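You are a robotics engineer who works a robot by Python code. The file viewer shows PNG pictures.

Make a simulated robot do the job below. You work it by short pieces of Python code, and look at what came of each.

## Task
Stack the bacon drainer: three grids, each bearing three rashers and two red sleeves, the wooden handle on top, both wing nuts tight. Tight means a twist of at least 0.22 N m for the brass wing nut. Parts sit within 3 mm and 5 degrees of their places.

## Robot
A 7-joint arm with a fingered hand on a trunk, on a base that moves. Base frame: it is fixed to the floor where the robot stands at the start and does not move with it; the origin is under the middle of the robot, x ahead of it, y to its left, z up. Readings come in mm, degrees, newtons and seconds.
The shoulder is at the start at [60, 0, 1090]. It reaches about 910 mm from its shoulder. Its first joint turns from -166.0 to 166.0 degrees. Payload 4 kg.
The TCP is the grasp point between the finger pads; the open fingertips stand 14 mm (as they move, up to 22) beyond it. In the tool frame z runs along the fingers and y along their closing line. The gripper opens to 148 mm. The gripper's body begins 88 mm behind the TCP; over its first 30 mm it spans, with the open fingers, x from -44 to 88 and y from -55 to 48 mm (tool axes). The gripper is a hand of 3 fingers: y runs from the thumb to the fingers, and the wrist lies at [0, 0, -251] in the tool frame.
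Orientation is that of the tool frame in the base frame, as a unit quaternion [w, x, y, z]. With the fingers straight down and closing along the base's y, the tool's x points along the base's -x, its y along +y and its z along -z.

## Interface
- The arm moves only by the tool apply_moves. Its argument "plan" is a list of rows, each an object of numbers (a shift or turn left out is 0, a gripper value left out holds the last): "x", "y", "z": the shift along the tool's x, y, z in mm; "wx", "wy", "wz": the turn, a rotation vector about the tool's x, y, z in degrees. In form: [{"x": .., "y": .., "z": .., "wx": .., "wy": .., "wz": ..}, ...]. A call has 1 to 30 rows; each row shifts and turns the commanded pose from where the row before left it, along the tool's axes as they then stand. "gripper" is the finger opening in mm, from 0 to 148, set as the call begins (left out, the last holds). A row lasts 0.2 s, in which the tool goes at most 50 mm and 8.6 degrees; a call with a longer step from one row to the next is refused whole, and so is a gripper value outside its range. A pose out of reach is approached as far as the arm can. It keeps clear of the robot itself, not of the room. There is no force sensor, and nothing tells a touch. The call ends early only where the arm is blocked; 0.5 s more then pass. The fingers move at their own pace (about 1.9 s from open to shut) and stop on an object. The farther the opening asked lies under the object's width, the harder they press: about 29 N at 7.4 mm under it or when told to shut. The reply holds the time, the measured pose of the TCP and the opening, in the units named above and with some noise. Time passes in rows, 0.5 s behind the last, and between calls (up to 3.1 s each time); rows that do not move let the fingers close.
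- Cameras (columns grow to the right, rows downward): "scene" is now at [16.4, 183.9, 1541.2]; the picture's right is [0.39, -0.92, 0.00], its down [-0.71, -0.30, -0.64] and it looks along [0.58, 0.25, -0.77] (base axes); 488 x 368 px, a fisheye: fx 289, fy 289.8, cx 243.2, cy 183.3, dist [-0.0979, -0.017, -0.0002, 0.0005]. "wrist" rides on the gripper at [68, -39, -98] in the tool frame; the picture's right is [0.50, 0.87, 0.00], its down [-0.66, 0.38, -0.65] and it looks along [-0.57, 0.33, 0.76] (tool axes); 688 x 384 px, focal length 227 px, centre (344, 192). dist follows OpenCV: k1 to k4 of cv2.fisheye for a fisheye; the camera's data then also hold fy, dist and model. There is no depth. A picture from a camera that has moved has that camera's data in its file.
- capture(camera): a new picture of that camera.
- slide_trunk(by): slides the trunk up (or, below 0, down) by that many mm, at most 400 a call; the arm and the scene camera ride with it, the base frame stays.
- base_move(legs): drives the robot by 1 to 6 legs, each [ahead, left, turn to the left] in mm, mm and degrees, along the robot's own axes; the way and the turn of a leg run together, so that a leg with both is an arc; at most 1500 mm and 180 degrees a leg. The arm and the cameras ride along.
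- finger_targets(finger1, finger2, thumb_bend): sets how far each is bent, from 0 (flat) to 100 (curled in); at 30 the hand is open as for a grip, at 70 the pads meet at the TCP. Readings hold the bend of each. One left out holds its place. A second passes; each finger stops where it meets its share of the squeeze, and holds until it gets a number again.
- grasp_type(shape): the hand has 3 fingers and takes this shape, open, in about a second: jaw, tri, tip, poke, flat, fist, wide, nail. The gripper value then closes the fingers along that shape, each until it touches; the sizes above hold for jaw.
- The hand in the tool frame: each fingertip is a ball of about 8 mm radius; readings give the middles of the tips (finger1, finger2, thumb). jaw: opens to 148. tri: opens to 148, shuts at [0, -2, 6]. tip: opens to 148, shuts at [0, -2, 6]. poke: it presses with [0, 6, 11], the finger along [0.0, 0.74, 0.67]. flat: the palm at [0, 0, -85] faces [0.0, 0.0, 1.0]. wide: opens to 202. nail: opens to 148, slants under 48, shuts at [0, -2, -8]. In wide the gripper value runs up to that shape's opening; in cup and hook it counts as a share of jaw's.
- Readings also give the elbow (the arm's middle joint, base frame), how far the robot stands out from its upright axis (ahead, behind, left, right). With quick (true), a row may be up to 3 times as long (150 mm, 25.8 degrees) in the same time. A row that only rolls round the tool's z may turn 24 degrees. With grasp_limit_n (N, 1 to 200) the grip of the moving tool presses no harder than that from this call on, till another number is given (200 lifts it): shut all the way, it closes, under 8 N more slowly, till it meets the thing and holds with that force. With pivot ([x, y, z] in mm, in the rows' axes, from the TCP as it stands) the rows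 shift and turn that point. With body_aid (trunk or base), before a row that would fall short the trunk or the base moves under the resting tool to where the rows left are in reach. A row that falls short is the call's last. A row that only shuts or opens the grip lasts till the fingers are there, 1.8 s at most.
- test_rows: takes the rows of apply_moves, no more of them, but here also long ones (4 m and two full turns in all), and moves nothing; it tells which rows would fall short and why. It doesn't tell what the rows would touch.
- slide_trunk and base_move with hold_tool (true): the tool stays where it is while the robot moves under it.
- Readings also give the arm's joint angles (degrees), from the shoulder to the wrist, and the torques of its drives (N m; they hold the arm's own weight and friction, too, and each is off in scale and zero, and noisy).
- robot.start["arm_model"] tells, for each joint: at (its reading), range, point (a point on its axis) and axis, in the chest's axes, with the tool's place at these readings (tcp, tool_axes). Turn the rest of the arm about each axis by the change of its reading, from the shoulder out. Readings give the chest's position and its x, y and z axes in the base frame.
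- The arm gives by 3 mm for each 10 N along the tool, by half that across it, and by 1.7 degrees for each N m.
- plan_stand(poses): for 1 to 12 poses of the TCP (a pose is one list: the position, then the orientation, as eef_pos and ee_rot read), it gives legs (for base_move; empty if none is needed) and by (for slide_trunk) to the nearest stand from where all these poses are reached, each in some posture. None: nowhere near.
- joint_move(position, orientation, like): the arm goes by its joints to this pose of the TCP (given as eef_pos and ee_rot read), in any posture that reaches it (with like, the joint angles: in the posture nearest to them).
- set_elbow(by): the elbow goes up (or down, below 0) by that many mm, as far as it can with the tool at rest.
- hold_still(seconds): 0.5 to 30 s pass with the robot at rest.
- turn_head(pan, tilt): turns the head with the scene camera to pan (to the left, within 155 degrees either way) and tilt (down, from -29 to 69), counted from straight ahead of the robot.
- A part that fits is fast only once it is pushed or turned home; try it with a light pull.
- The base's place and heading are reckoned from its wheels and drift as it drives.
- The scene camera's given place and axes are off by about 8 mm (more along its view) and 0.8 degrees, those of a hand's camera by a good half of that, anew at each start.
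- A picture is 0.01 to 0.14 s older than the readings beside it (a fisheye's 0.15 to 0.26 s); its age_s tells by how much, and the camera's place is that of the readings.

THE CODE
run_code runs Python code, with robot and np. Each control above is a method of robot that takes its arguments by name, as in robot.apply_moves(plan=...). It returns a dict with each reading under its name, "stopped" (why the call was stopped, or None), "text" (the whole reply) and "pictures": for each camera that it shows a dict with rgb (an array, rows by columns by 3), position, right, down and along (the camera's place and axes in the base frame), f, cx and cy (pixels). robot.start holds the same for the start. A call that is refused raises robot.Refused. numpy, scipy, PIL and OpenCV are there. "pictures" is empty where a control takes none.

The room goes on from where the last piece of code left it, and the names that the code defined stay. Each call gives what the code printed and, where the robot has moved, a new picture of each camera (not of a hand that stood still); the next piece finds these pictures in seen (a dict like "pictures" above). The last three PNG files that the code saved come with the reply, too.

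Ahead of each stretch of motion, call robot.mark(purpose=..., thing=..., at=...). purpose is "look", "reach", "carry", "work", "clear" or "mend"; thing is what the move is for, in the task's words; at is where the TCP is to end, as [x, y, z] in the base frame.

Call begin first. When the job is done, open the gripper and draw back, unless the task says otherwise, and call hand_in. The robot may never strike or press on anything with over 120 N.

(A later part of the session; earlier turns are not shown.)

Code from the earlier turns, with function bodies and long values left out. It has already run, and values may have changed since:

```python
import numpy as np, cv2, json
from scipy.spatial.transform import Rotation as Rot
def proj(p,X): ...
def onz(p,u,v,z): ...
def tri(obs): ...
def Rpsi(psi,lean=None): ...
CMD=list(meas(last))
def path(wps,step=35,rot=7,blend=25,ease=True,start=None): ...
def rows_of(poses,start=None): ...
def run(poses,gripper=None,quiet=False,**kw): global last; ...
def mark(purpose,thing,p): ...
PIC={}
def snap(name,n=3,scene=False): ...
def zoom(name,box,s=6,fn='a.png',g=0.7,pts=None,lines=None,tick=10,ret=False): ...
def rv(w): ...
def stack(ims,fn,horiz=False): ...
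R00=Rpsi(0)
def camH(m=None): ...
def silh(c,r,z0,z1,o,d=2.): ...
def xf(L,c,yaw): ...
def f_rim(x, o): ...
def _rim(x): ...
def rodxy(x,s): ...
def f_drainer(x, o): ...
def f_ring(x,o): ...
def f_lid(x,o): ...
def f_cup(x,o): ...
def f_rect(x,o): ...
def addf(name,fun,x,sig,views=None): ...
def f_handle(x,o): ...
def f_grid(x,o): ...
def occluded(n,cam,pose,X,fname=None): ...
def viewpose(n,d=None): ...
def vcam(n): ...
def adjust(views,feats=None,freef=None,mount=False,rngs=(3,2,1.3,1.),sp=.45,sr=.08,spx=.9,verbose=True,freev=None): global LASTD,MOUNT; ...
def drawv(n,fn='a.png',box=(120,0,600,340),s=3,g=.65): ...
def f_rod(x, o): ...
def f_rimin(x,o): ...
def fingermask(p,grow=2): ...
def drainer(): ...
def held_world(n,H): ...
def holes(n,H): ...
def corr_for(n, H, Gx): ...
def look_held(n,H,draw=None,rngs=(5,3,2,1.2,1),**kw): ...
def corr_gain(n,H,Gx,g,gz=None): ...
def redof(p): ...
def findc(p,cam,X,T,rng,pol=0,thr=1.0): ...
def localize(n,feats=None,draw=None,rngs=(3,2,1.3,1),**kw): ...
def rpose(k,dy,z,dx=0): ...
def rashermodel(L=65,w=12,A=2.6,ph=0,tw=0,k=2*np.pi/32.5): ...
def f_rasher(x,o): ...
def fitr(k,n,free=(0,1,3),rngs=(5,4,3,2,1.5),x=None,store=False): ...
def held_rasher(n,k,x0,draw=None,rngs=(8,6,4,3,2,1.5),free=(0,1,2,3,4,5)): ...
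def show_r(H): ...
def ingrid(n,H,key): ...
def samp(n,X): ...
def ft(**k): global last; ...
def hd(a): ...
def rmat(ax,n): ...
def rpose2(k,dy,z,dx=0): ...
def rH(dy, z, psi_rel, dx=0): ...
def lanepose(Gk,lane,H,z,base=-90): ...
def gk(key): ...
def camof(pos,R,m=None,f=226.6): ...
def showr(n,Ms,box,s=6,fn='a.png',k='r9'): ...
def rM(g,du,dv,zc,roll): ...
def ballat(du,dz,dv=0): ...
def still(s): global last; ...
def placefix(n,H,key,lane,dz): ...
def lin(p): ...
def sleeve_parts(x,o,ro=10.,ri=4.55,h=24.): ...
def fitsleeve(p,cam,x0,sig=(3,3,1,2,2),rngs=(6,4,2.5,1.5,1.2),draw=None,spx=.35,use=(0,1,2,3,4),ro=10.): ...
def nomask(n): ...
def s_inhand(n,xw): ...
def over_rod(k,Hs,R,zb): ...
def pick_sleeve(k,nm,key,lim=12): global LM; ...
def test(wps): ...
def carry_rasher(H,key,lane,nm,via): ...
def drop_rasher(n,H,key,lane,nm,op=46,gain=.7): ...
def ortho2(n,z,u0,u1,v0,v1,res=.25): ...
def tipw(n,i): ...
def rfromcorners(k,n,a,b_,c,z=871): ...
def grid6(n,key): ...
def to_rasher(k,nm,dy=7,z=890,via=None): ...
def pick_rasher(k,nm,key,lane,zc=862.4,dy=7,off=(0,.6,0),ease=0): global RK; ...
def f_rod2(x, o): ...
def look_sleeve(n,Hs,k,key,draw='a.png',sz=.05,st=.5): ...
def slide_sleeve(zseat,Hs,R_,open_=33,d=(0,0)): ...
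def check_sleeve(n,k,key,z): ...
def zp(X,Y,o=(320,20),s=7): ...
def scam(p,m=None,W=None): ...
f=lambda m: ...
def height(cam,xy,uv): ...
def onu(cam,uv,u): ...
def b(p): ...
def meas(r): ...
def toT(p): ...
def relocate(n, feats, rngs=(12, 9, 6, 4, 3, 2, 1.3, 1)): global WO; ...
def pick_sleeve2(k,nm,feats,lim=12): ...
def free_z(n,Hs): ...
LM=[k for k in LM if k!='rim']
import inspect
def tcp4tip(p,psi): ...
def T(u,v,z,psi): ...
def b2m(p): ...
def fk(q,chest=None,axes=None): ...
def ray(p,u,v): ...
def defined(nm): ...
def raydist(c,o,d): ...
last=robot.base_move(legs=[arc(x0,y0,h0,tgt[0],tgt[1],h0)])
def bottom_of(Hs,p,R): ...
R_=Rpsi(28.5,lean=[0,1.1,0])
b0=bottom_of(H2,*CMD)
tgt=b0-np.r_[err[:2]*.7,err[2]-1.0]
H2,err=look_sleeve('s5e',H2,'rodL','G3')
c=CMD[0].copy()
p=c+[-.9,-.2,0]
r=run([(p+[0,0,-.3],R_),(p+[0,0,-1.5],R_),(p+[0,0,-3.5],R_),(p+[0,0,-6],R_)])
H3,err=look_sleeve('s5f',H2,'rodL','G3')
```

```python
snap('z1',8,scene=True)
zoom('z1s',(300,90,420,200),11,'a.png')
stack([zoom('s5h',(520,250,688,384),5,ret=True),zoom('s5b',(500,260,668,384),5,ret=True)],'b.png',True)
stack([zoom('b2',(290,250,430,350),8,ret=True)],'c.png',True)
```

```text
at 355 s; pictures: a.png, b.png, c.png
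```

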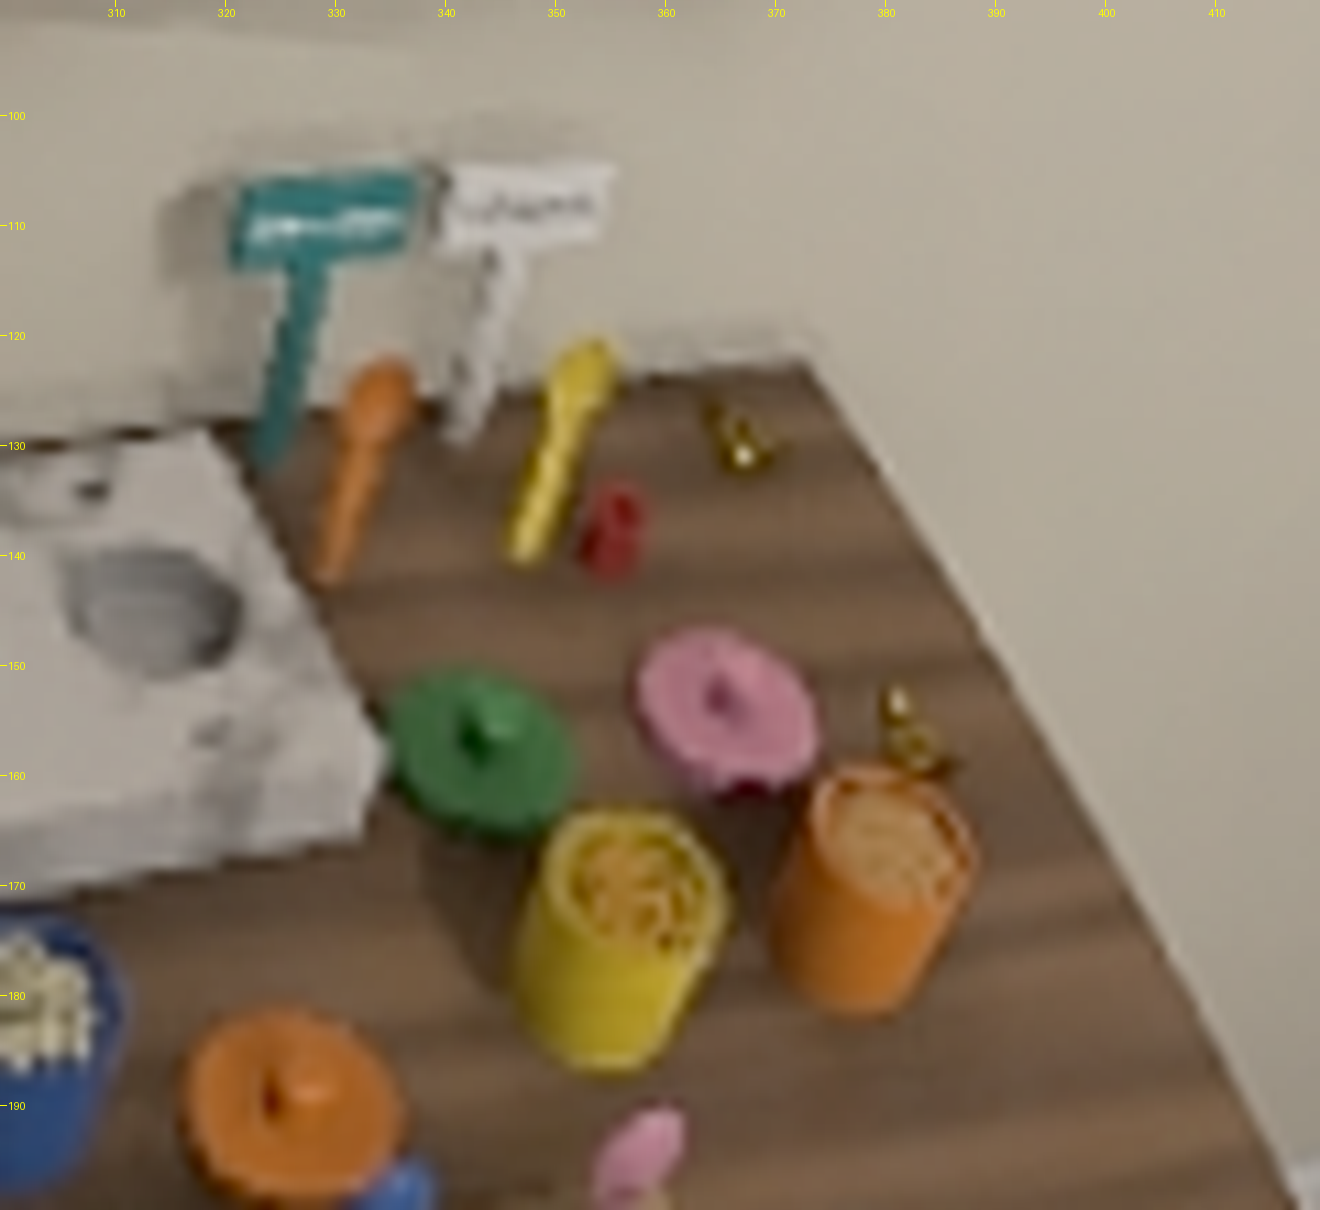

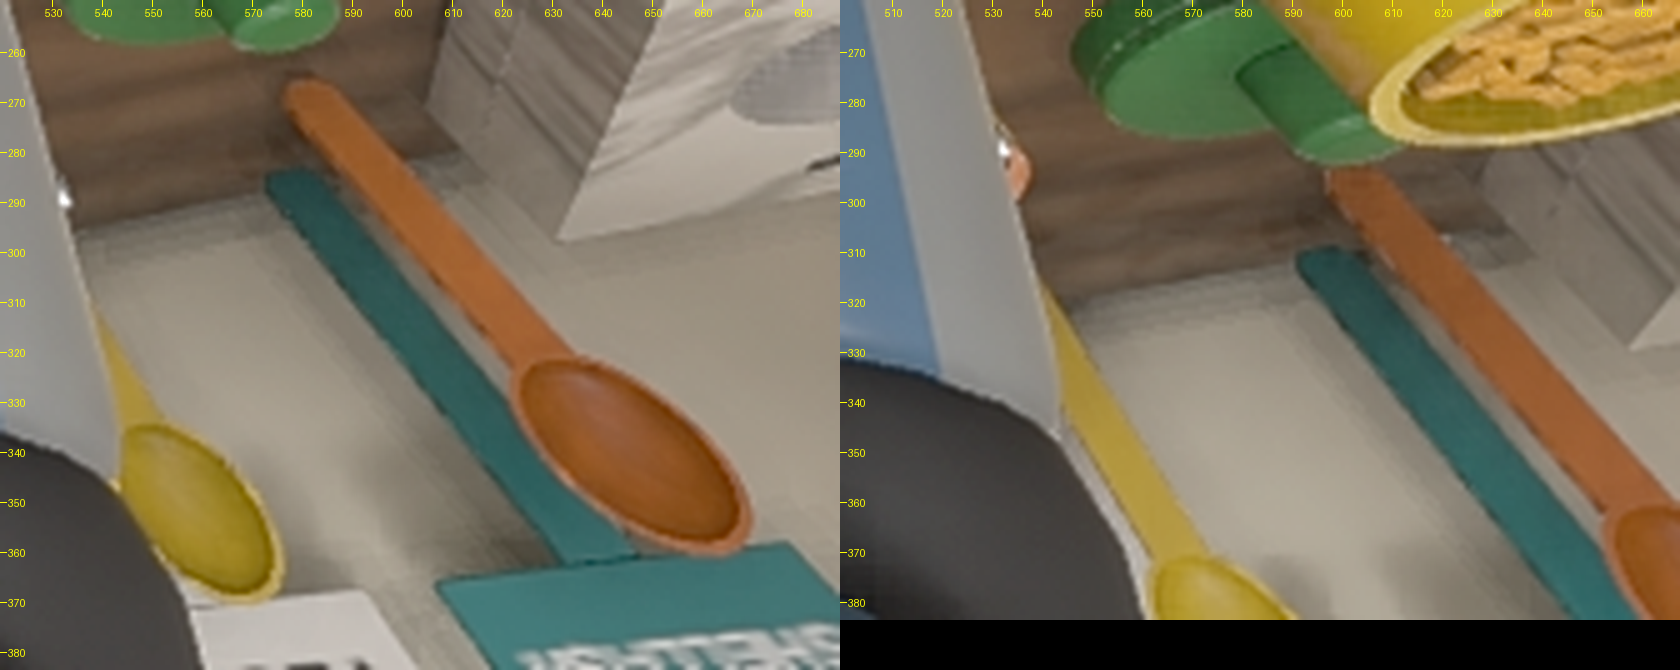

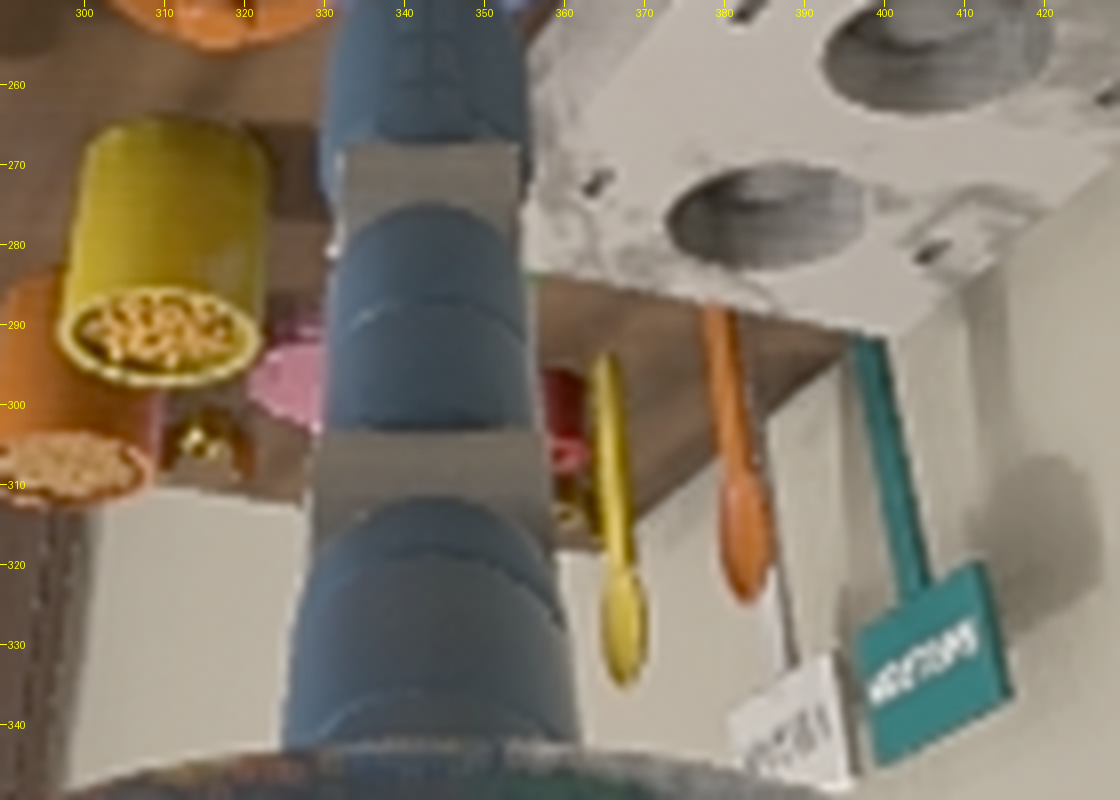

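```python
cs=scam(PIC['z1s']); cb=vcam('b2'); ch=vcam('s5h'); ca=vcam('s5a')
print('s6 top',onz(cs,356,135.8,884.2),onz(ca,438.3,254.3,884.2),onz(cb,359.7,306.3,884.2),tri([(ca,438.3,254.3),(cb,359.7,306.3)]))
print('yspoon base',onz(cs,347,140,860.2),onz(cb,365,293.8,860.2))
print('yspoon top',tri([(cs,353.8,120.4),(cb,367.5,335.3),(ch,570,369.5)]),tri([(cb,367.5,335.3),(ch,570,369.5)]))
print('ospoon',onz(cs,329.5,142,860.2),onz(ch,580.5,266.5,860.2),tri([(cb,383,324.8),(ch,666.5,359)]))
print('white base',onz(cs,341.5,129.3,860.2),'top right',onz(cs,355.6,104.4,974),tri([(cb,393.7,330.5),(ch,592,367.5)]))
print('pink lid',onz(cs,365.5,153.7,868),[onz(cs,*q,868) for q in [(357.4,152),(373.8,156)]],'knob',tri([(cs,367,152),(ca,419,231)]))
print('ocup',onz(ca,402.3,208,910.6),onz(cs,380.7,166,910.6),onz(ca,380,209,910.6),onz(ca,424.5,205,910.6))
print('n2',tri([(ca,372.5,227),(ch,418.5,270.5),(cb,315,305.5)]),'n1',tri([(ca,402.5,270),(ch,442.3,312.3),(cb,360.3,314)]))
print('corner',onz(cs,372.8,122.3,860.2),onz(ca,382.5,282,860.2))
print([k for k in PIC if k.endswith('s')])
zoom('z1s',(200,0,440,130),6,'a.png')
```

```text
s6 top [ 836.9 -284.9  884.2] [ 836.9 -285.   884.2] [ 838.1 -284.5  884.2] (array([ 838.3, -285.1,  883.7]), [0.3, 0.3])
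yspoon base [ 844.3 -257.8  860.2] [ 844.7 -262.5  860.2]
yspoon top (array([ 837.6, -252.7,  959.5]), [0.9, 0.6, 0.5]) (array([ 837.6, -252.2,  959.3]), [0.2, 0.2])
ospoon [ 847.1 -188.3  860.2] [ 858.6 -176.6  860.2] (array([ 838.1, -180.8,  960. ]), [0.2, 0.2])
white base [ 897.6 -261.5  860.2] top right [ 898.8 -291.9  974. ] (array([ 890.8, -225.3,  951.7]), [0.2, 0.2])
pink lid [ 767.  -292.5  868. ] [array([ 779.7, -265.1,  868. ]), array([ 751.5, -320.1,  868. ])] knob (array([ 761.5, -290.3,  885. ]), [1.3, 1.3])
ocup [ 680.4 -288.   910.6] [ 679.1 -289.5  910.6] [ 668.4 -310.1  910.6] [ 689.2 -265.1  910.6]
n2 (array([ 736.3, -349.2,  871.9]), [1.2, 0.6, 0.7]) n1 (array([ 874.6, -358.9,  871.1]), [0.8, 0.4, 0.5])
corner [ 914.6 -417.7  860.2] [ 913.9 -416.5  860.2]
['a3s', 'k1s', 'r7bs', 'r7fs', 's1js', 'b1s', 's4as', 'z0s', 'b2s', 's5as', 'z1s']
at 355 s; pictures: a.png
```

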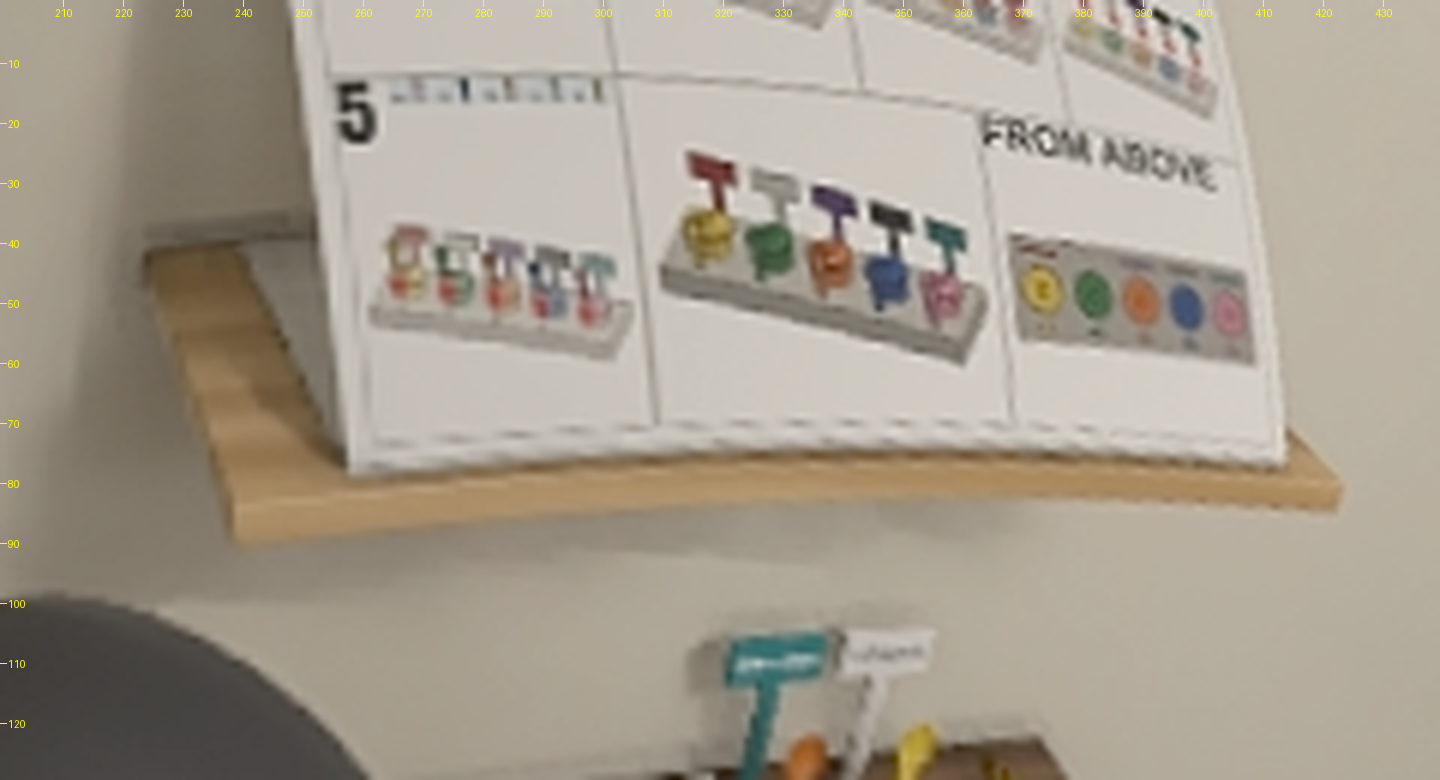

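```python
for n in ['a3s','k1s','r7bs','r7fs','s1js','b1s','s4as','z0s','z1s']:
    c_=scam(PIC[n]); print(n,c_['position'],proj(c_,[(730,133,1214),(730,-380,1214)]).round(0).tolist())
stack([zoom('k1s',(230,0,488,150),4,ret=True),zoom('s4as',(230,0,488,150),4,ret=True),zoom('r7bs',(230,0,488,150),4,ret=True)],'a.png',False)
```

```text
a3s [ 228.   562.6 1536.4] [[370.0, 66.0], [465.0, 78.0]]
k1s [ 228.3  562.7 1536.9] [[370.0, 66.0], [465.0, 78.0]]
r7bs [ 228.4  562.7 1536.8] [[370.0, 66.0], [465.0, 78.0]]
r7fs [ 228.1  562.7 1536.5] [[370.0, 66.0], [465.0, 78.0]]
s1js [ 228.2  562.8 1536.2] [[370.0, 66.0], [465.0, 78.0]]
b1s [ 277.5  358.3 1536.1] [[305.0, 79.0], [447.0, 83.0]]
s4as [ 277.6  358.2 1536.4] [[305.0, 79.0], [448.0, 83.0]]
z0s [ 277.6  358.4 1535.8] [[305.0, 79.0], [448.0, 82.0]]
z1s [ 273.5  225.6 1535.7] [[241.0, 84.0], [424.0, 79.0]]
at 355 s; pictures: a.png
```

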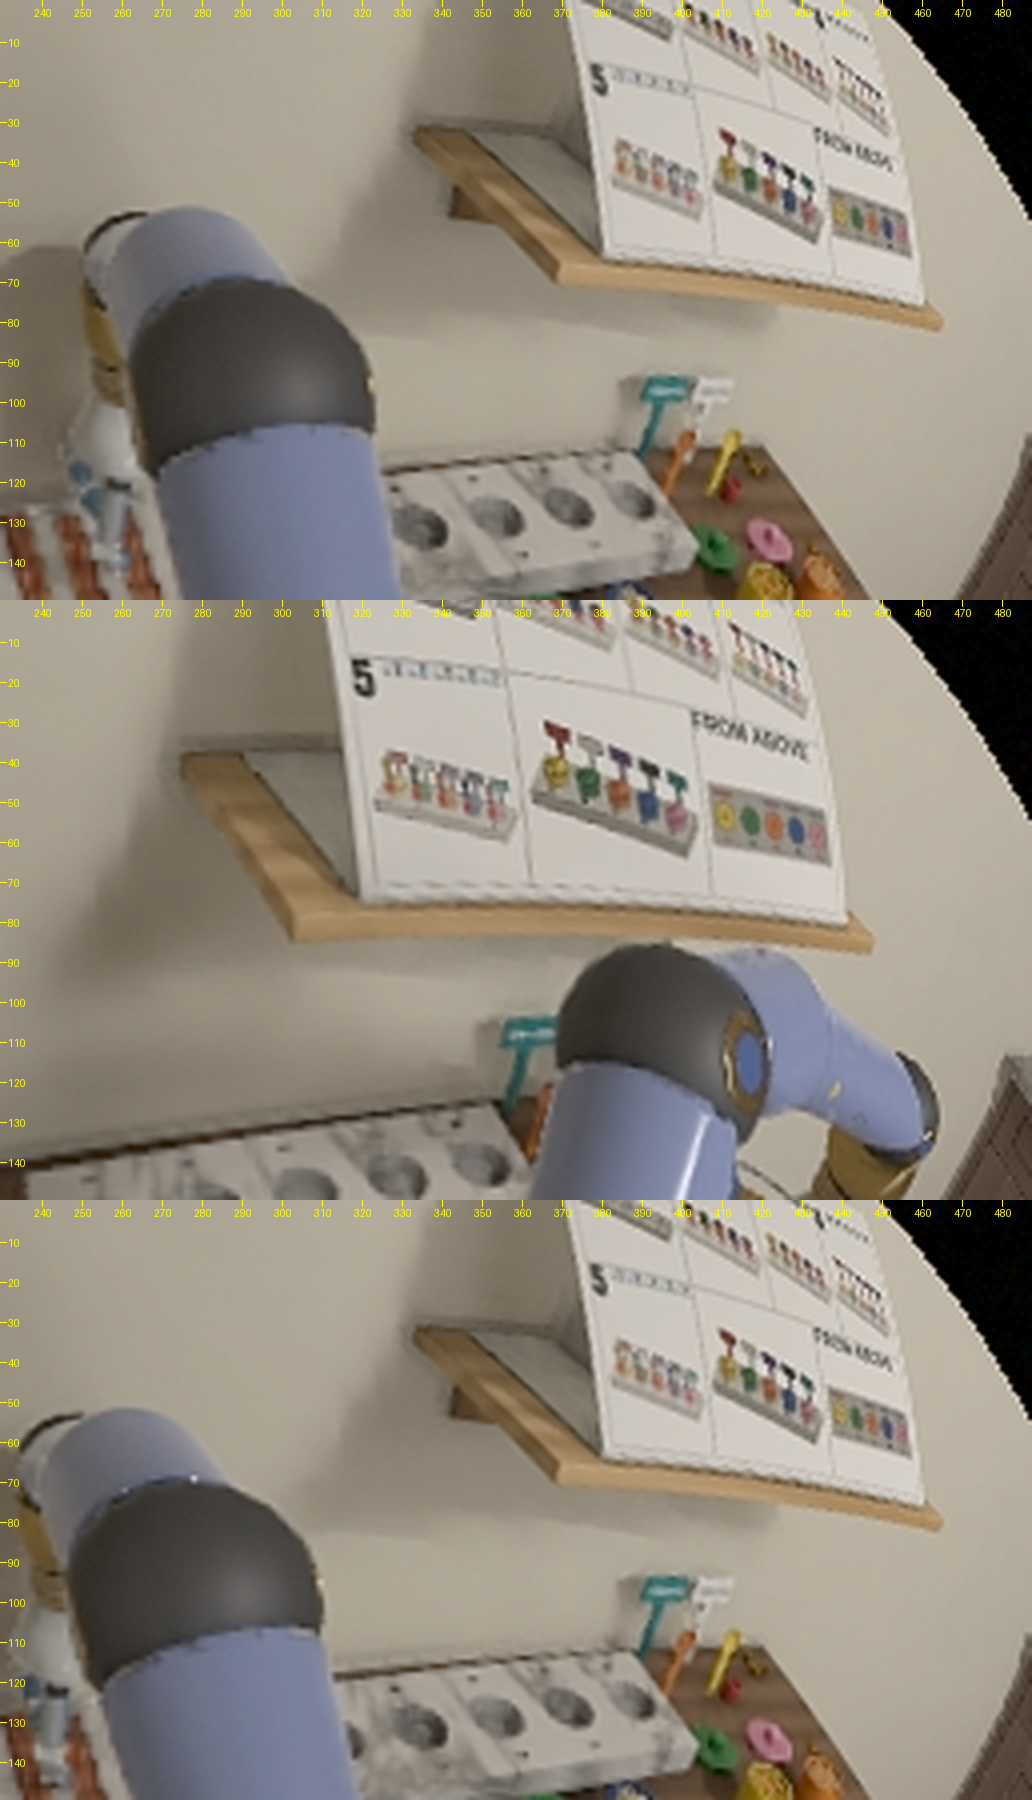

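```python
c1,c2,c3=[scam(PIC[n]) for n in ('k1s','s4as','z1s')]
print('FL top',tri([(c1,369.3,64.8),(c2,302.5,78),(c3,238.2,83.2)]),'FL bot',tri([(c1,368.6,69.8),(c2,302.6,84.6),(c3,238.8,90.3)]))
print('FR top',tri([(c1,465.2,79),(c2,447.8,83),(c3,422.8,79.2)]),'FR bot',tri([(c1,464.4,82.2),(c2,447.2,87.3),(c3,422.6,84.3)]))
print('BL top',tri([(c1,333,32.3),(c2,274.5,39.4),(c3,223.2,42)]))
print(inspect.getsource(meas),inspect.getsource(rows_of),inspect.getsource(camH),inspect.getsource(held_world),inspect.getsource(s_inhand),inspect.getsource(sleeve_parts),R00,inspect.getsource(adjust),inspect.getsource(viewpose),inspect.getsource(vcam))
```

```text
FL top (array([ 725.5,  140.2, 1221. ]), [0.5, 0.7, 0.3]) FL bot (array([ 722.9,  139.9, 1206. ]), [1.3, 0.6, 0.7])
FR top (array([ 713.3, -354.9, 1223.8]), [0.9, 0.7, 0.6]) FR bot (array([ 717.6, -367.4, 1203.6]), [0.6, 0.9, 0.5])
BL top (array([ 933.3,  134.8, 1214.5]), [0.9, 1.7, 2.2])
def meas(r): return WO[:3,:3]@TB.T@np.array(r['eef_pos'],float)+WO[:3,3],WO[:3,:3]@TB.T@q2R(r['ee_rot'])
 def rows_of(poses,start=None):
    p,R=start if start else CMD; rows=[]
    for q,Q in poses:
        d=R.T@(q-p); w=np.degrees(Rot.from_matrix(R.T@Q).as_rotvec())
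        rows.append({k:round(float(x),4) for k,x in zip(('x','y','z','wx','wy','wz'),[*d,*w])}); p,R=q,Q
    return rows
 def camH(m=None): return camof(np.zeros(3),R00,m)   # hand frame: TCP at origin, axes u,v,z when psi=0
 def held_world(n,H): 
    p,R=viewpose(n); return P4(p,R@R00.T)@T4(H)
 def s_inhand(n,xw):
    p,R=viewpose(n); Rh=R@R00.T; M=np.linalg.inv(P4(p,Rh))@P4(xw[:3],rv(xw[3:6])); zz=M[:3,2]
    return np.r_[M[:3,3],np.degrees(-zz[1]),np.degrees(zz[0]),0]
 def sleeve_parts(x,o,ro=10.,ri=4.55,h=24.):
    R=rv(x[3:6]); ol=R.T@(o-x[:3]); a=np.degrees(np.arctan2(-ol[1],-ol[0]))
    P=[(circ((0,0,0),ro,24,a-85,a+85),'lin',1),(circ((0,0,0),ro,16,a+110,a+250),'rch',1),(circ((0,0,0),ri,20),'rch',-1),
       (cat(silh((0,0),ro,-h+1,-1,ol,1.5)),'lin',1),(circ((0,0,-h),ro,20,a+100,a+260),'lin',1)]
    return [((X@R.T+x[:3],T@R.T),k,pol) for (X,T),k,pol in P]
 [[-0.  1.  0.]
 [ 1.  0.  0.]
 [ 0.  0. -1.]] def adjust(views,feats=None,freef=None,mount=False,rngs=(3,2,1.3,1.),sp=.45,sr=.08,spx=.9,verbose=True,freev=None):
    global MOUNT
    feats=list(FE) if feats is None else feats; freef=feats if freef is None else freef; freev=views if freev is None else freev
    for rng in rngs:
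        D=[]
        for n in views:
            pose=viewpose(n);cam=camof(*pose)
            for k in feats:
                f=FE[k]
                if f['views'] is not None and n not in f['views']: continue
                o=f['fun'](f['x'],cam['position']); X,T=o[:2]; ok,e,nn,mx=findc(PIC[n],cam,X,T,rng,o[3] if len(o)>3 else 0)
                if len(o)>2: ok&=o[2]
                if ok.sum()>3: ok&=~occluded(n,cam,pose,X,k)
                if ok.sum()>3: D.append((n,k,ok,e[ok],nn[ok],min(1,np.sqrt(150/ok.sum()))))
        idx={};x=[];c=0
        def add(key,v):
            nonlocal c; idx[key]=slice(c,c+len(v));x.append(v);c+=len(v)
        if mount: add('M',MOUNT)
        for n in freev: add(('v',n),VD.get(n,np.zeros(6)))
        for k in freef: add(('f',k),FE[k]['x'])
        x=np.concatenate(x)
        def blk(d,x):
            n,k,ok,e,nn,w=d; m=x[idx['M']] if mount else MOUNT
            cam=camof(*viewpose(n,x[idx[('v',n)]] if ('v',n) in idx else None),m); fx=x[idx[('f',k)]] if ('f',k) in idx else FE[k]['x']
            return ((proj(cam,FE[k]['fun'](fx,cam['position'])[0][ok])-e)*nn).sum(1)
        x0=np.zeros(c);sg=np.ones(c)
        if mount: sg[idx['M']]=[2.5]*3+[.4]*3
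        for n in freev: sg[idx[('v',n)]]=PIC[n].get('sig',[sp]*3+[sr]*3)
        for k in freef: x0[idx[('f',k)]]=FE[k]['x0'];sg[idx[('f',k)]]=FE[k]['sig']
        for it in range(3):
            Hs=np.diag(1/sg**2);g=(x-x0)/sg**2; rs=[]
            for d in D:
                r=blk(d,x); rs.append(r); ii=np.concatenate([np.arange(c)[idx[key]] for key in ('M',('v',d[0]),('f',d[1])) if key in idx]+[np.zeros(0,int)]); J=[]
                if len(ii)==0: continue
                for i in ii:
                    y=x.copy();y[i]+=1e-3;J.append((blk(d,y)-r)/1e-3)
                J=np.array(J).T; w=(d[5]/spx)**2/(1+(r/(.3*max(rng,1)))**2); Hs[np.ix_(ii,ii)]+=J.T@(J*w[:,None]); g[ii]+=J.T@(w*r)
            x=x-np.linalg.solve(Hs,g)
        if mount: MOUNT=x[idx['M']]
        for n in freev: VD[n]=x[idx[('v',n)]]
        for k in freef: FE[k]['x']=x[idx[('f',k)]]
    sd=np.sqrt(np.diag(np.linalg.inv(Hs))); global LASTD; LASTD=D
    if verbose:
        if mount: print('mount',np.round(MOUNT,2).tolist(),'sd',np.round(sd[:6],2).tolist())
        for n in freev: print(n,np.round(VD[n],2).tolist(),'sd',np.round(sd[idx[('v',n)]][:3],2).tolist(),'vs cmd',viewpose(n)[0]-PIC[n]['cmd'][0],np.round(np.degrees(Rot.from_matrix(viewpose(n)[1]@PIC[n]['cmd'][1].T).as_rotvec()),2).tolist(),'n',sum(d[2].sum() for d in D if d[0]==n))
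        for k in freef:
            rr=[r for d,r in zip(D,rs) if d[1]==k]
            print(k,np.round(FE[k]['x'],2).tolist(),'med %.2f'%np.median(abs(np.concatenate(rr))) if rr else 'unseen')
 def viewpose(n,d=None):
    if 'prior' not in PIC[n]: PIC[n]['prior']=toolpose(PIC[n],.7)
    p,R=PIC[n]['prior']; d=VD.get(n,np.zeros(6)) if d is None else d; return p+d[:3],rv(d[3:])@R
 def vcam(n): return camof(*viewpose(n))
at 355 s; pictures: none, as the robot has not moved
```

```python
def toolcam(): return camof(np.zeros(3),np.eye(3))
ct=toolcam()
def onplane(q,n,d):
    o,dd=ray(ct,*q); t=(d-o@n)/(dd@n); return o+t*dd
for nm,qs in [('jaw33',[(284,157),(209,176)]),('jaw17',[(300,164),(229,179)]),('jaw148',[(171,110),(155,171)]),('nail46',[(243,141),(160,172)]),('nail30',[(256,147),(176,172)])]:
    print(nm,[onplane(q,np.array([1.,0,0]),d) for q,d in zip(qs,(9,10.5))])
print([onplane(q,np.array([1.,0,0]),10) for q in [(135,345),(236,328),(178,200),(238,200)]])
```

```text
jaw33 [array([  9. , -34.7, -15.6]), array([ 10.5, -54. , -44. ])]
jaw17 [array([  9. , -27.1, -15.5]), array([ 10.5, -48.7, -42.1])]
jaw148 [array([  9. , -78.1, -17.5]), array([ 10.5, -65.8, -49.5])]
nail46 [array([  9., -52., -17.]), array([ 10.5, -64.8, -49.2])]
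nail30 [array([  9. , -46.6, -17.2]), array([ 10.5, -61.8, -47.1])]
[array([ 10. , -47.6, -88.3]), array([ 10. , -32.1, -83.2]), array([ 10. , -56.8, -56. ]), array([ 10. , -43.4, -48.9])]
at 355 s; pictures: none, as the robot has not moved
```

```python
FING={'jaw33':[(23.5,5.5),(34.7,-15.6),(54,-44),(35,-88)],'jaw17':[(15,5),(27.1,-15.5),(48.7,-42.1),(35,-88)],'nail46':[(31.5,-8),(52,-17),(64.8,-49.2),(35,-88)],'nail30':[(24,-8),(46.6,-17.2),(61.8,-47.1),(35,-88)],'jaw148':[(82,6),(78,-17.5),(65.8,-49.5),(35,-88)]}
def handballs(shape):
    B_=[]
    for nm,a in (('f1',30),('f2',150),('th',270)):
        d=np.array([np.cos(np.radians(a)),np.sin(np.radians(a)),0]); P=[d*r+[0,0,z] for r,z in (FING[shape] if isinstance(shape,str) else shape)]; rr=[8.5,10.5,13.5,15]
        for i in range(3):
            for t in np.linspace(0,1,7): B_.append((nm+str(i),P[i]+(P[i+1]-P[i])*t,rr[i]+(rr[i+1]-rr[i])*t))
    for z,r in ((-125,50),(-150,42),(-185,38),(-215,38),(-251,38)): B_.append(('body%d'%z,np.array([0,0,z]),r))
    B_.append(('cam',np.array([72,-41,-104]),22)); return B_
def capd(p,a,b_,r):
    a=np.array(a,float);d=np.array(b_)-a; t=np.clip((p-a)@d/(d@d),0,1); return np.linalg.norm(p-a-t*d)-r
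def cyld(p,c,r,top):
    h=np.hypot(p[0]-c[0],p[1]-c[1])-r; z=p[2]-top; return np.hypot(max(h,0),max(z,0))+min(max(h,z),0)
def boxd(p,lo,hi):
    q=np.maximum(np.array(lo)-p,p-np.array(hi)); return np.linalg.norm(np.maximum(q,0))+min(q.max(),0)
OB={'yspoon':lambda p:min(capd(p,(838,-252.5,860),(838,-252.5,925),5.5),capd(p,(838,-252.5,933),(838,-252.5,950),10.5)),
'ospoon':lambda p:capd(p,(838,-181,860),(838,-181,950),10.5),
'signs':lambda p:min(boxd(p,(886,-290,945),(900,-150,990)),boxd(p,(886,-264,860),(900,-246,950))),
'plid':lambda p:min(cyld(p,(762,-290),33,872),cyld(p,(762,-290),9,887)),'glid':lambda p:min(cyld(p,(765,-202),33,872),cyld(p,(765,-202),9,887)),
'ocup':lambda p:cyld(p,(680,-288),27,912),'ycup':lambda p:cyld(p,(684,-202),27,912),
'n2':lambda p:capd(p,(720,-349,874),(752,-349,874),10),'n1':lambda p:cyld(p,(874.6,-359),24,884),
'wall':lambda p:918-p[0],'table':lambda p:p[2]-860.2,
'shelf':lambda p:min(boxd(p,(710,-375,1198),(940,150,1600)),boxd(p,(790,-345,1125),(940,-295,1200))),
'marble':lambda p:boxd(p,(746,-155,860),(882,260,898)),'woodsigns':lambda p:min(boxd(p,(528,-165,860),(545,20,992)),boxd(p,(575,-150,860),(595,10,975)))}
def clearance(p,R,shape,skip=(),extra=()):
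    out={}
    balls=[(nm,np.array(p)+R@c,r) for nm,c,r in handballs(shape)]+list(extra)
    for k,f in OB.items():
        if k in skip: continue
        out[k]=min((round(float(f(c)-r),1),nm) for nm,c,r in balls)
    return sorted([(v[0],k,v[1]) for k,v in out.items()])
def Rtilt(psi,tilt,head=None):
    head=psi-90 if head is None else head   # the hand leans toward this heading
    return Rpsi(psi,lean=tilt*hd(head+90))
for psi in (-90,-75,-60,-45,-30):
    R=Rtilt(psi,30); p=np.array([837.5,-285,876])-R@[0,0,5.5]
    print(psi,p,p+R@[0,0,-251],clearance(p,R,'jaw33')[:5])
```

```text
-90 [ 834.8 -285.   880.8] [ 709.2 -285.  1098.1] [(-8.3, 'yspoon', 'th0'), (-2.9, 'table', 'f20'), (-0.3, 'plid', 'f21'), (22.2, 'signs', 'cam'), (23.8, 'n2', 'f21')]
-75 [ 834.8 -285.7  880.8] [ 713.6 -318.2 1098.1] [(-2.9, 'table', 'f20'), (-2.2, 'yspoon', 'th0'), (6.0, 'plid', 'f21'), (17.9, 'signs', 'f11'), (18.6, 'n2', 'f21')]
-60 [ 835.1 -286.4  880.8] [ 726.4 -349.1 1098.1] [(-2.9, 'table', 'f20'), (3.3, 'yspoon', 'th0'), (10.5, 'signs', 'f11'), (16.6, 'plid', 'f21'), (24.8, 'n2', 'f21')]
-45 [ 835.6 -286.9  880.8] [ 746.8 -375.7 1098.1] [(-2.9, 'table', 'f20'), (5.2, 'signs', 'f11'), (9.4, 'yspoon', 'th0'), (16.2, 'plid', 'th0'), (21.4, 'shelf', 'body-251')]
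-30 [ 836.1 -287.4  880.8] [ 773.4 -396.1 1098.1] [(-2.9, 'table', 'f20'), (4.0, 'signs', 'f11'), (10.8, 'n1', 'f21'), (11.8, 'plid', 'th0'), (15.4, 'yspoon', 'th0')]
at 355 s; pictures: none, as the robot has not moved
```

```python
SH=fk(last['joint angles'])[1]; print(SH)
def armballs(p,R,sw=0):
    W=np.array(p)+R@[0,0,-251]; d=W-SH; L=np.linalg.norm(d); e=d/L; a=(339**2-325.5**2+L*L)/(2*L); h=np.sqrt(max(339**2-a*a,0))
    up=np.array([0,0,1.])-e*e[2]; up/=np.linalg.norm(up); up=Rot.from_rotvec(e*np.radians(sw)).apply(up); E=SH+a*e+h*up
    f=(E-W)/325.5; n=up-f*(f@up); n/=np.linalg.norm(n); K=W+f*218+n*25
    return [('fore',W+(K-W)*t,36+12*t) for t in np.linspace(0,1,10)]+[('elbow',E,50)]
def checkpath(P,shape,skip=(),top=3,held=None):
    for p,R in P:
        ex=armballs(p,R)+([(nm,p+R@c,r) for nm,c,r in held] if held else [])
        print(np.round(p).astype(int),int(np.linalg.norm(p+R@[0,0,-251]-SH)),clearance(p,R,shape,skip,ex)[:top])
FING['jaw29']=[(21.3,5.5),(32.8,-15.6),(52.8,-43.6),(35,-88)]
for psi,t,h in ((-35,23,212),(-45,23,205),(-40,20,205),(-40,25,200)):
    R=Rtilt(psi,t,h); p=np.array([837.5,-285,875.5])-R@[0,0,5.5]; print(psi,t,h); checkpath([(p,R)],'jaw29',top=6)
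RG=Rtilt(-40,23,205); pg=np.array([837.5,-285,875.5])-RG@[0,0,5.5]
WP=[((581,427,1020),Rpsi(28.5)),((600,300,1040),Rpsi(12)),((605,90,1040),Rpsi(-12)),((620,-150,1030),Rtilt(-32,10,185)),((690,-305,985),Rtilt(-40,28,195)),((775,-312,925),Rtilt(-40,30,203)),(pg+[-16,-7,21],Rtilt(-40,25,205)),(pg+[-3,-1.5,11],RG),(pg,RG)]
checkpath(path(WP,40,7,20),'jaw29')
```

```text
[ 305.6   91.1 1087.9]
-35 23 212
[ 836 -286  881] 620 [(1.8, 'shelf', 'body-251'), (1.8, 'table', 'f20'), (7.3, 'signs', 'f11'), (8.6, 'yspoon', 'f12'), (11.9, 'plid', 'th0'), (23.2, 'n1', 'f21')]
-45 23 205
[ 836 -286  881] 608 [(1.5, 'table', 'f20'), (5.6, 'signs', 'f11'), (5.9, 'shelf', 'fore'), (8.8, 'yspoon', 'th0'), (15.9, 'plid', 'th0'), (30.1, 'n1', 'f21')]
-40 20 205
[ 836 -286  881] 613 [(-4.9, 'shelf', 'body-251'), (2.6, 'table', 'f20'), (4.3, 'signs', 'f11'), (9.2, 'yspoon', 'f12'), (14.6, 'plid', 'th0'), (27.3, 'n1', 'f21')]
-40 25 200
[ 835 -286  880] 596 [(2.3, 'table', 'f20'), (6.3, 'yspoon', 'f12'), (9.7, 'signs', 'f11'), (11.0, 'shelf', 'fore'), (12.2, 'plid', 'th0'), (28.5, 'n1', 'f21')]
[581 427 983] 460 [(108.3, 'table', 'f20'), (210.5, 'marble', 'f21'), (228.5, 'shelf', 'fore')]
[ 582  421 1017] 466 [(142.4, 'table', 'f10'), (227.9, 'marble', 'f21'), (227.9, 'shelf', 'fore')]
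[ 587  388 1026] 450 [(151.9, 'table', 'f10'), (211.1, 'shelf', 'fore'), (211.8, 'marble', 'f20')]
[ 592  351 1032] 433 [(157.8, 'table', 'f10'), (186.2, 'shelf', 'body-125'), (194.8, 'marble', 'f20')]
[ 598  312 1038] 418 [(150.2, 'shelf', 'body-125'), (163.8, 'table', 'f10'), (184.3, 'marble', 'f20')]
[ 601  274 1040] 402 [(119.0, 'shelf', 'body-125'), (165.8, 'table', 'f10'), (181.4, 'marble', 'f20')]
[ 602  236 1040] 386 [(92.0, 'shelf', 'body-125'), (165.8, 'table', 'f10'), (181.6, 'marble', 'f20')]
[ 602  198 1040] 375 [(72.1, 'shelf', 'body-125'), (165.8, 'table', 'f10'), (166.9, 'woodsigns', 'f21')]
[ 603  158 1040] 366 [(61.9, 'shelf', 'body-125'), (134.5, 'woodsigns', 'f20'), (165.8, 'table', 'f10')]
[ 604  120 1040] 362 [(60.8, 'shelf', 'body-125'), (101.3, 'woodsigns', 'f20'), (165.8, 'table', 'f10')]
[ 606   82 1040] 360 [(60.3, 'shelf', 'body-125'), (71.5, 'woodsigns', 'f20'), (165.3, 'table', 'th0')]
[ 608   44 1038] 359 [(53.3, 'woodsigns', 'f20'), (61.9, 'shelf', 'body-125'), (163.2, 'table', 'th0')]
[ 610    5 1036] 362 [(46.4, 'woodsigns', 'th0'), (63.4, 'shelf', 'body-125'), (161.1, 'table', 'th0')]
[ 613  -34 1035] 369 [(44.3, 'woodsigns', 'th0'), (65.0, 'shelf', 'body-125'), (159.1, 'table', 'th0')]
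[ 615  -72 1033] 379 [(42.2, 'woodsigns', 'th0'), (66.8, 'shelf', 'body-125'), (145.1, 'ycup', 'f20')]
[ 618 -110 1032] 394 [(40.4, 'woodsigns', 'th0'), (68.4, 'shelf', 'body-125'), (124.6, 'ycup', 'f20')]
[ 621 -148 1029] 410 [(38.3, 'woodsigns', 'th0'), (69.3, 'shelf', 'body-125'), (111.0, 'ycup', 'f20')]
[ 635 -183 1020] 430 [(39.7, 'woodsigns', 'th0'), (68.5, 'shelf', 'body-125'), (95.8, 'ycup', 'f20')]
[ 650 -217 1011] 452 [(59.1, 'woodsigns', 'th1'), (68.4, 'shelf', 'body-125'), (83.2, 'ycup', 'th0')]
[ 665 -251 1001] 476 [(70.6, 'shelf', 'body-125'), (72.3, 'ocup', 'f20'), (73.0, 'ycup', 'th0')]
[ 681 -285  991] 502 [(60.0, 'ocup', 'th0'), (72.5, 'ycup', 'th0'), (74.6, 'shelf', 'body-125')]
[ 703 -306  976] 526 [(45.0, 'ocup', 'th0'), (70.8, 'shelf', 'body-185'), (73.6, 'ycup', 'th0')]
[ 734 -309  954] 546 [(26.7, 'ocup', 'th0'), (54.8, 'n2', 'f20'), (55.1, 'shelf', 'body-215')]
[ 766 -311  932] 569 [(26.0, 'ocup', 'th1'), (26.6, 'plid', 'th0'), (34.3, 'n2', 'f20')]
[ 797 -302  913] 587 [(13.2, 'plid', 'th0'), (21.1, 'shelf', 'fore'), (24.7, 'yspoon', 'f11')]
[ 827 -290  894] 604 [(3.9, 'shelf', 'fore'), (10.2, 'yspoon', 'f11'), (15.3, 'table', 'f20')]
[ 836 -286  881] 608 [(2.0, 'table', 'f20'), (5.9, 'shelf', 'fore'), (6.9, 'signs', 'f11')]
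at 355 s; pictures: none, as the robot has not moved
```

```python
stack([zoom(n,(325,22,375,72),16,ret=True) for n in ('k1s','r7bs')],'a.png',True)
def onv(cam,q,v):
    o,d=ray(cam,*q); return o+d*(v-o[1])/d[1]
for q in [(342,53),(343.5,46),(354,54.5),(333,32.3)]: print(q,onv(c1,q,89),onv(c1,q,100))
```

```text
(342, 53) [ 933.9   89.  1135.2] [ 917.5  100.  1144.5]
(343.5, 46) [ 932.6   89.  1163.7] [ 916.2  100.  1172.4]
(354, 54.5) [ 867.7   89.  1168.8] [ 852.9  100.  1177.3]
(333, 32.3) [1009.3   89.  1178.7] [ 991.2  100.  1187. ]
at 355 s; pictures: a.png
```

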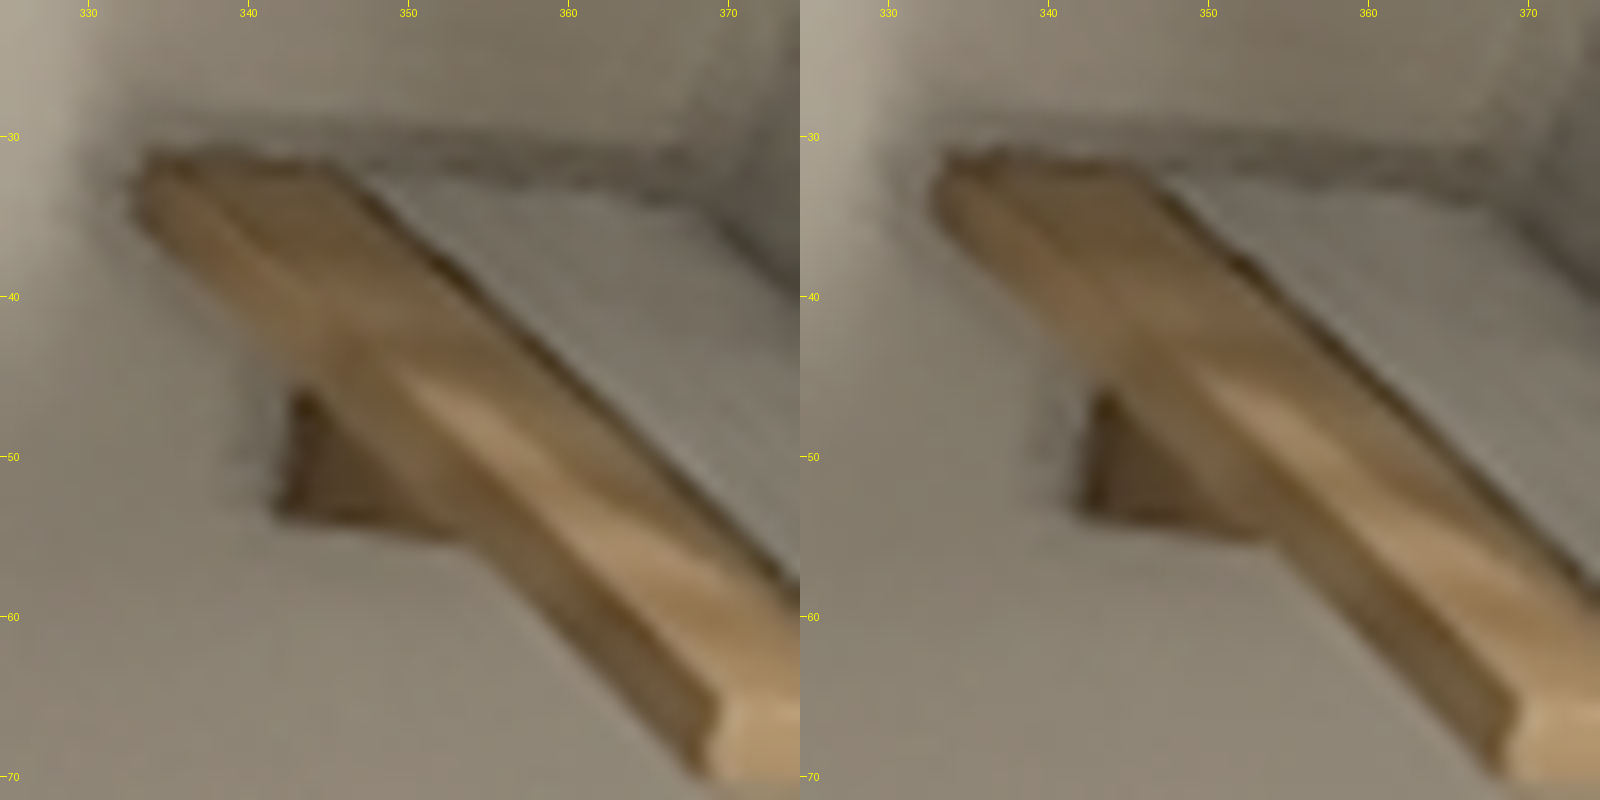

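```python
def wedged(p):
    dv=max(-340-p[1],p[1]+295,0); dn=max((1130+(925-p[0])*.5-p[2])/1.118,780-p[0],0); return np.hypot(dv,dn)
OB['shelf']=lambda p:min(boxd(p,(710,-375,1200),(940,150,1600)),wedged(p))
for psi,t,h in ((-38,26,208),(-38,24,212),(-40,26,212),(-35,28,210)):
    R=Rtilt(psi,t,h); p=np.array([837.5,-285,875.5])-R@[0,0,5.5]; print(psi,t,h); checkpath([(p,R)],'jaw29',top=6)
RG=Rtilt(-38,25,210); pg=np.array([837.5,-285,875.5])-RG@[0,0,5.5]
WP=[((581,427,1020),Rpsi(28.5)),((600,300,1040),Rpsi(12)),((605,90,1040),Rpsi(-12)),((620,-150,1030),Rtilt(-32,10,185)),((690,-305,985),Rtilt(-38,28,197)),((775,-318,925),Rtilt(-38,32,207)),(pg+[-17,-9,20],Rtilt(-38,28,210))]
checkpath(path(WP,40,7,20)[-8:],'jaw29')
print(robot.test_rows(plan=rows_of(WP+[(pg,RG)]))['text'])
```

```text
-38 26 208
[ 835 -286  880] 609 [(1.3, 'table', 'f20'), (9.1, 'yspoon', 'f12'), (9.9, 'signs', 'f11'), (11.7, 'plid', 'th0'), (15.7, 'shelf', 'fore'), (25.7, 'n1', 'f21')]
-38 24 212
[ 836 -286  881] 619 [(1.2, 'table', 'f20'), (7.1, 'signs', 'f11'), (10.8, 'shelf', 'fore'), (11.1, 'yspoon', 'f12'), (12.9, 'plid', 'th0'), (24.8, 'n1', 'f21')]
-40 26 212
[ 835 -286  880] 617 [(0.6, 'table', 'f20'), (8.2, 'signs', 'f11'), (10.6, 'yspoon', 'th0'), (13.2, 'plid', 'th0'), (16.2, 'shelf', 'fore'), (25.9, 'n1', 'f21')]
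-35 28 210
[ 835 -286  880] 611 [(1.1, 'table', 'f20'), (8.0, 'yspoon', 'f12'), (9.8, 'plid', 'th0'), (12.5, 'signs', 'f11'), (21.4, 'shelf', 'fore'), (23.6, 'n1', 'f21')]
[ 653 -224 1009] 458 [(63.3, 'woodsigns', 'th1'), (69.8, 'shelf', 'body-125'), (80.6, 'ycup', 'th0')]
[ 669 -259  998] 484 [(69.8, 'ocup', 'f20'), (71.9, 'ycup', 'th0'), (72.5, 'shelf', 'body-125')]
[ 685 -293  988] 512 [(57.3, 'ocup', 'th0'), (74.5, 'ycup', 'th0'), (76.1, 'shelf', 'body-185')]
[ 710 -308  971] 537 [(39.8, 'ocup', 'th0'), (67.7, 'shelf', 'body-215'), (71.4, 'n2', 'f20')]
[ 742 -313  948] 561 [(26.4, 'ocup', 'th0'), (47.6, 'n2', 'f20'), (48.7, 'plid', 'th0')]
[ 774 -315  926] 585 [(21.5, 'plid', 'th0'), (24.8, 'ocup', 'th1'), (31.0, 'n2', 'f20')]
[ 805 -302  908] 600 [(13.9, 'plid', 'th0'), (22.6, 'yspoon', 'f11'), (25.1, 'shelf', 'fore')]
[ 818 -295  900] 606 [(13.5, 'yspoon', 'f11'), (14.1, 'plid', 'th0'), (17.5, 'shelf', 'fore')]
Traceback (most recent call last):
  File "code211", line 9, in <module>
    print(robot.test_rows(plan=rows_of(WP+[(pg,RG)]))['text'])
                               ~~~~~~~^^^^^^^^^^^^^^
  File "code7", line 45, in rows_of
    d=R.T@(q-p); w=np.degrees(Rot.from_matrix(R.T@Q).as_rotvec())
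           ~^~
TypeError: unsupported operand type(s) for -: 'tuple' and 'tuple'
at 355 s; pictures: none, as the robot has not moved
```

```python
c=CMD[0].copy()
RG=Rtilt(-38,27,210); pg=np.array([837.5,-285,875.8])-RG@[0,0,5.5]
mark('clear','red sleeve',(581,427,1015))
WP=[(c+[0,0,52],None),((596,330,1040),Rpsi(14)),((605,90,1040),Rpsi(-12)),((620,-150,1030),Rtilt(-32,10,185)),((690,-305,985),Rtilt(-38,28,197)),((772,-318,927),Rtilt(-38,32,207))]
P=path(WP,42,7,20); print(len(P))
print(robot.test_rows(plan=rows_of(P[::2]+[(pg,RG)]))['text'])
r=run(P[:3],gripper=29) if False else None
mark('reach','red sleeve',pg)
r=run(P,gripper=29); print(r['fingertips']); print(fk(r['joint angles'])[3:6])
snap('s6a',5,scene=True); localize('s6a',feats=LM); zoom('s6a',(0,0,688,384),2,'a.png'); zoom('s6as',(280,40,460,200),7,'b.png')
```

```text
23
every row is in reach
fingertips at the last pose, as now bent (base frame): [[897.0, 86.0, 889.0], [889.0, 49.0, 870.0], [859.0, 78.0, 873.0]]
t 360.9 stop None pos [ 770.5 -317.5  929.6] err [-1.5  0.5  2.6] psi -41.6 rerr [-0.24, -0.04, -0.2] gap 28.4 q [33.0, 56.7, -38.3, 69.1, 67.6, 74.0, -46.5]
[[18.8, 10.9, 5.6], [-19.2, 10.8, 6.7], [0.4, -24.0, 5.8]]
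[[ 542.5  -89.3 1249.7]
 [ 593.9 -185.  1233.8]
 [ 653.  -375.9 1142.1]]
s6a [0.0, 0.0, 0.0, 0.0, 0.0, 0.0] sd [0.45, 0.45, 0.45] vs cmd [-1.3  0.5  1.6] [-0.15, -0.06, -0.11] n 0
at 361 s; pictures: scene, wrist, a.png, b.png
```

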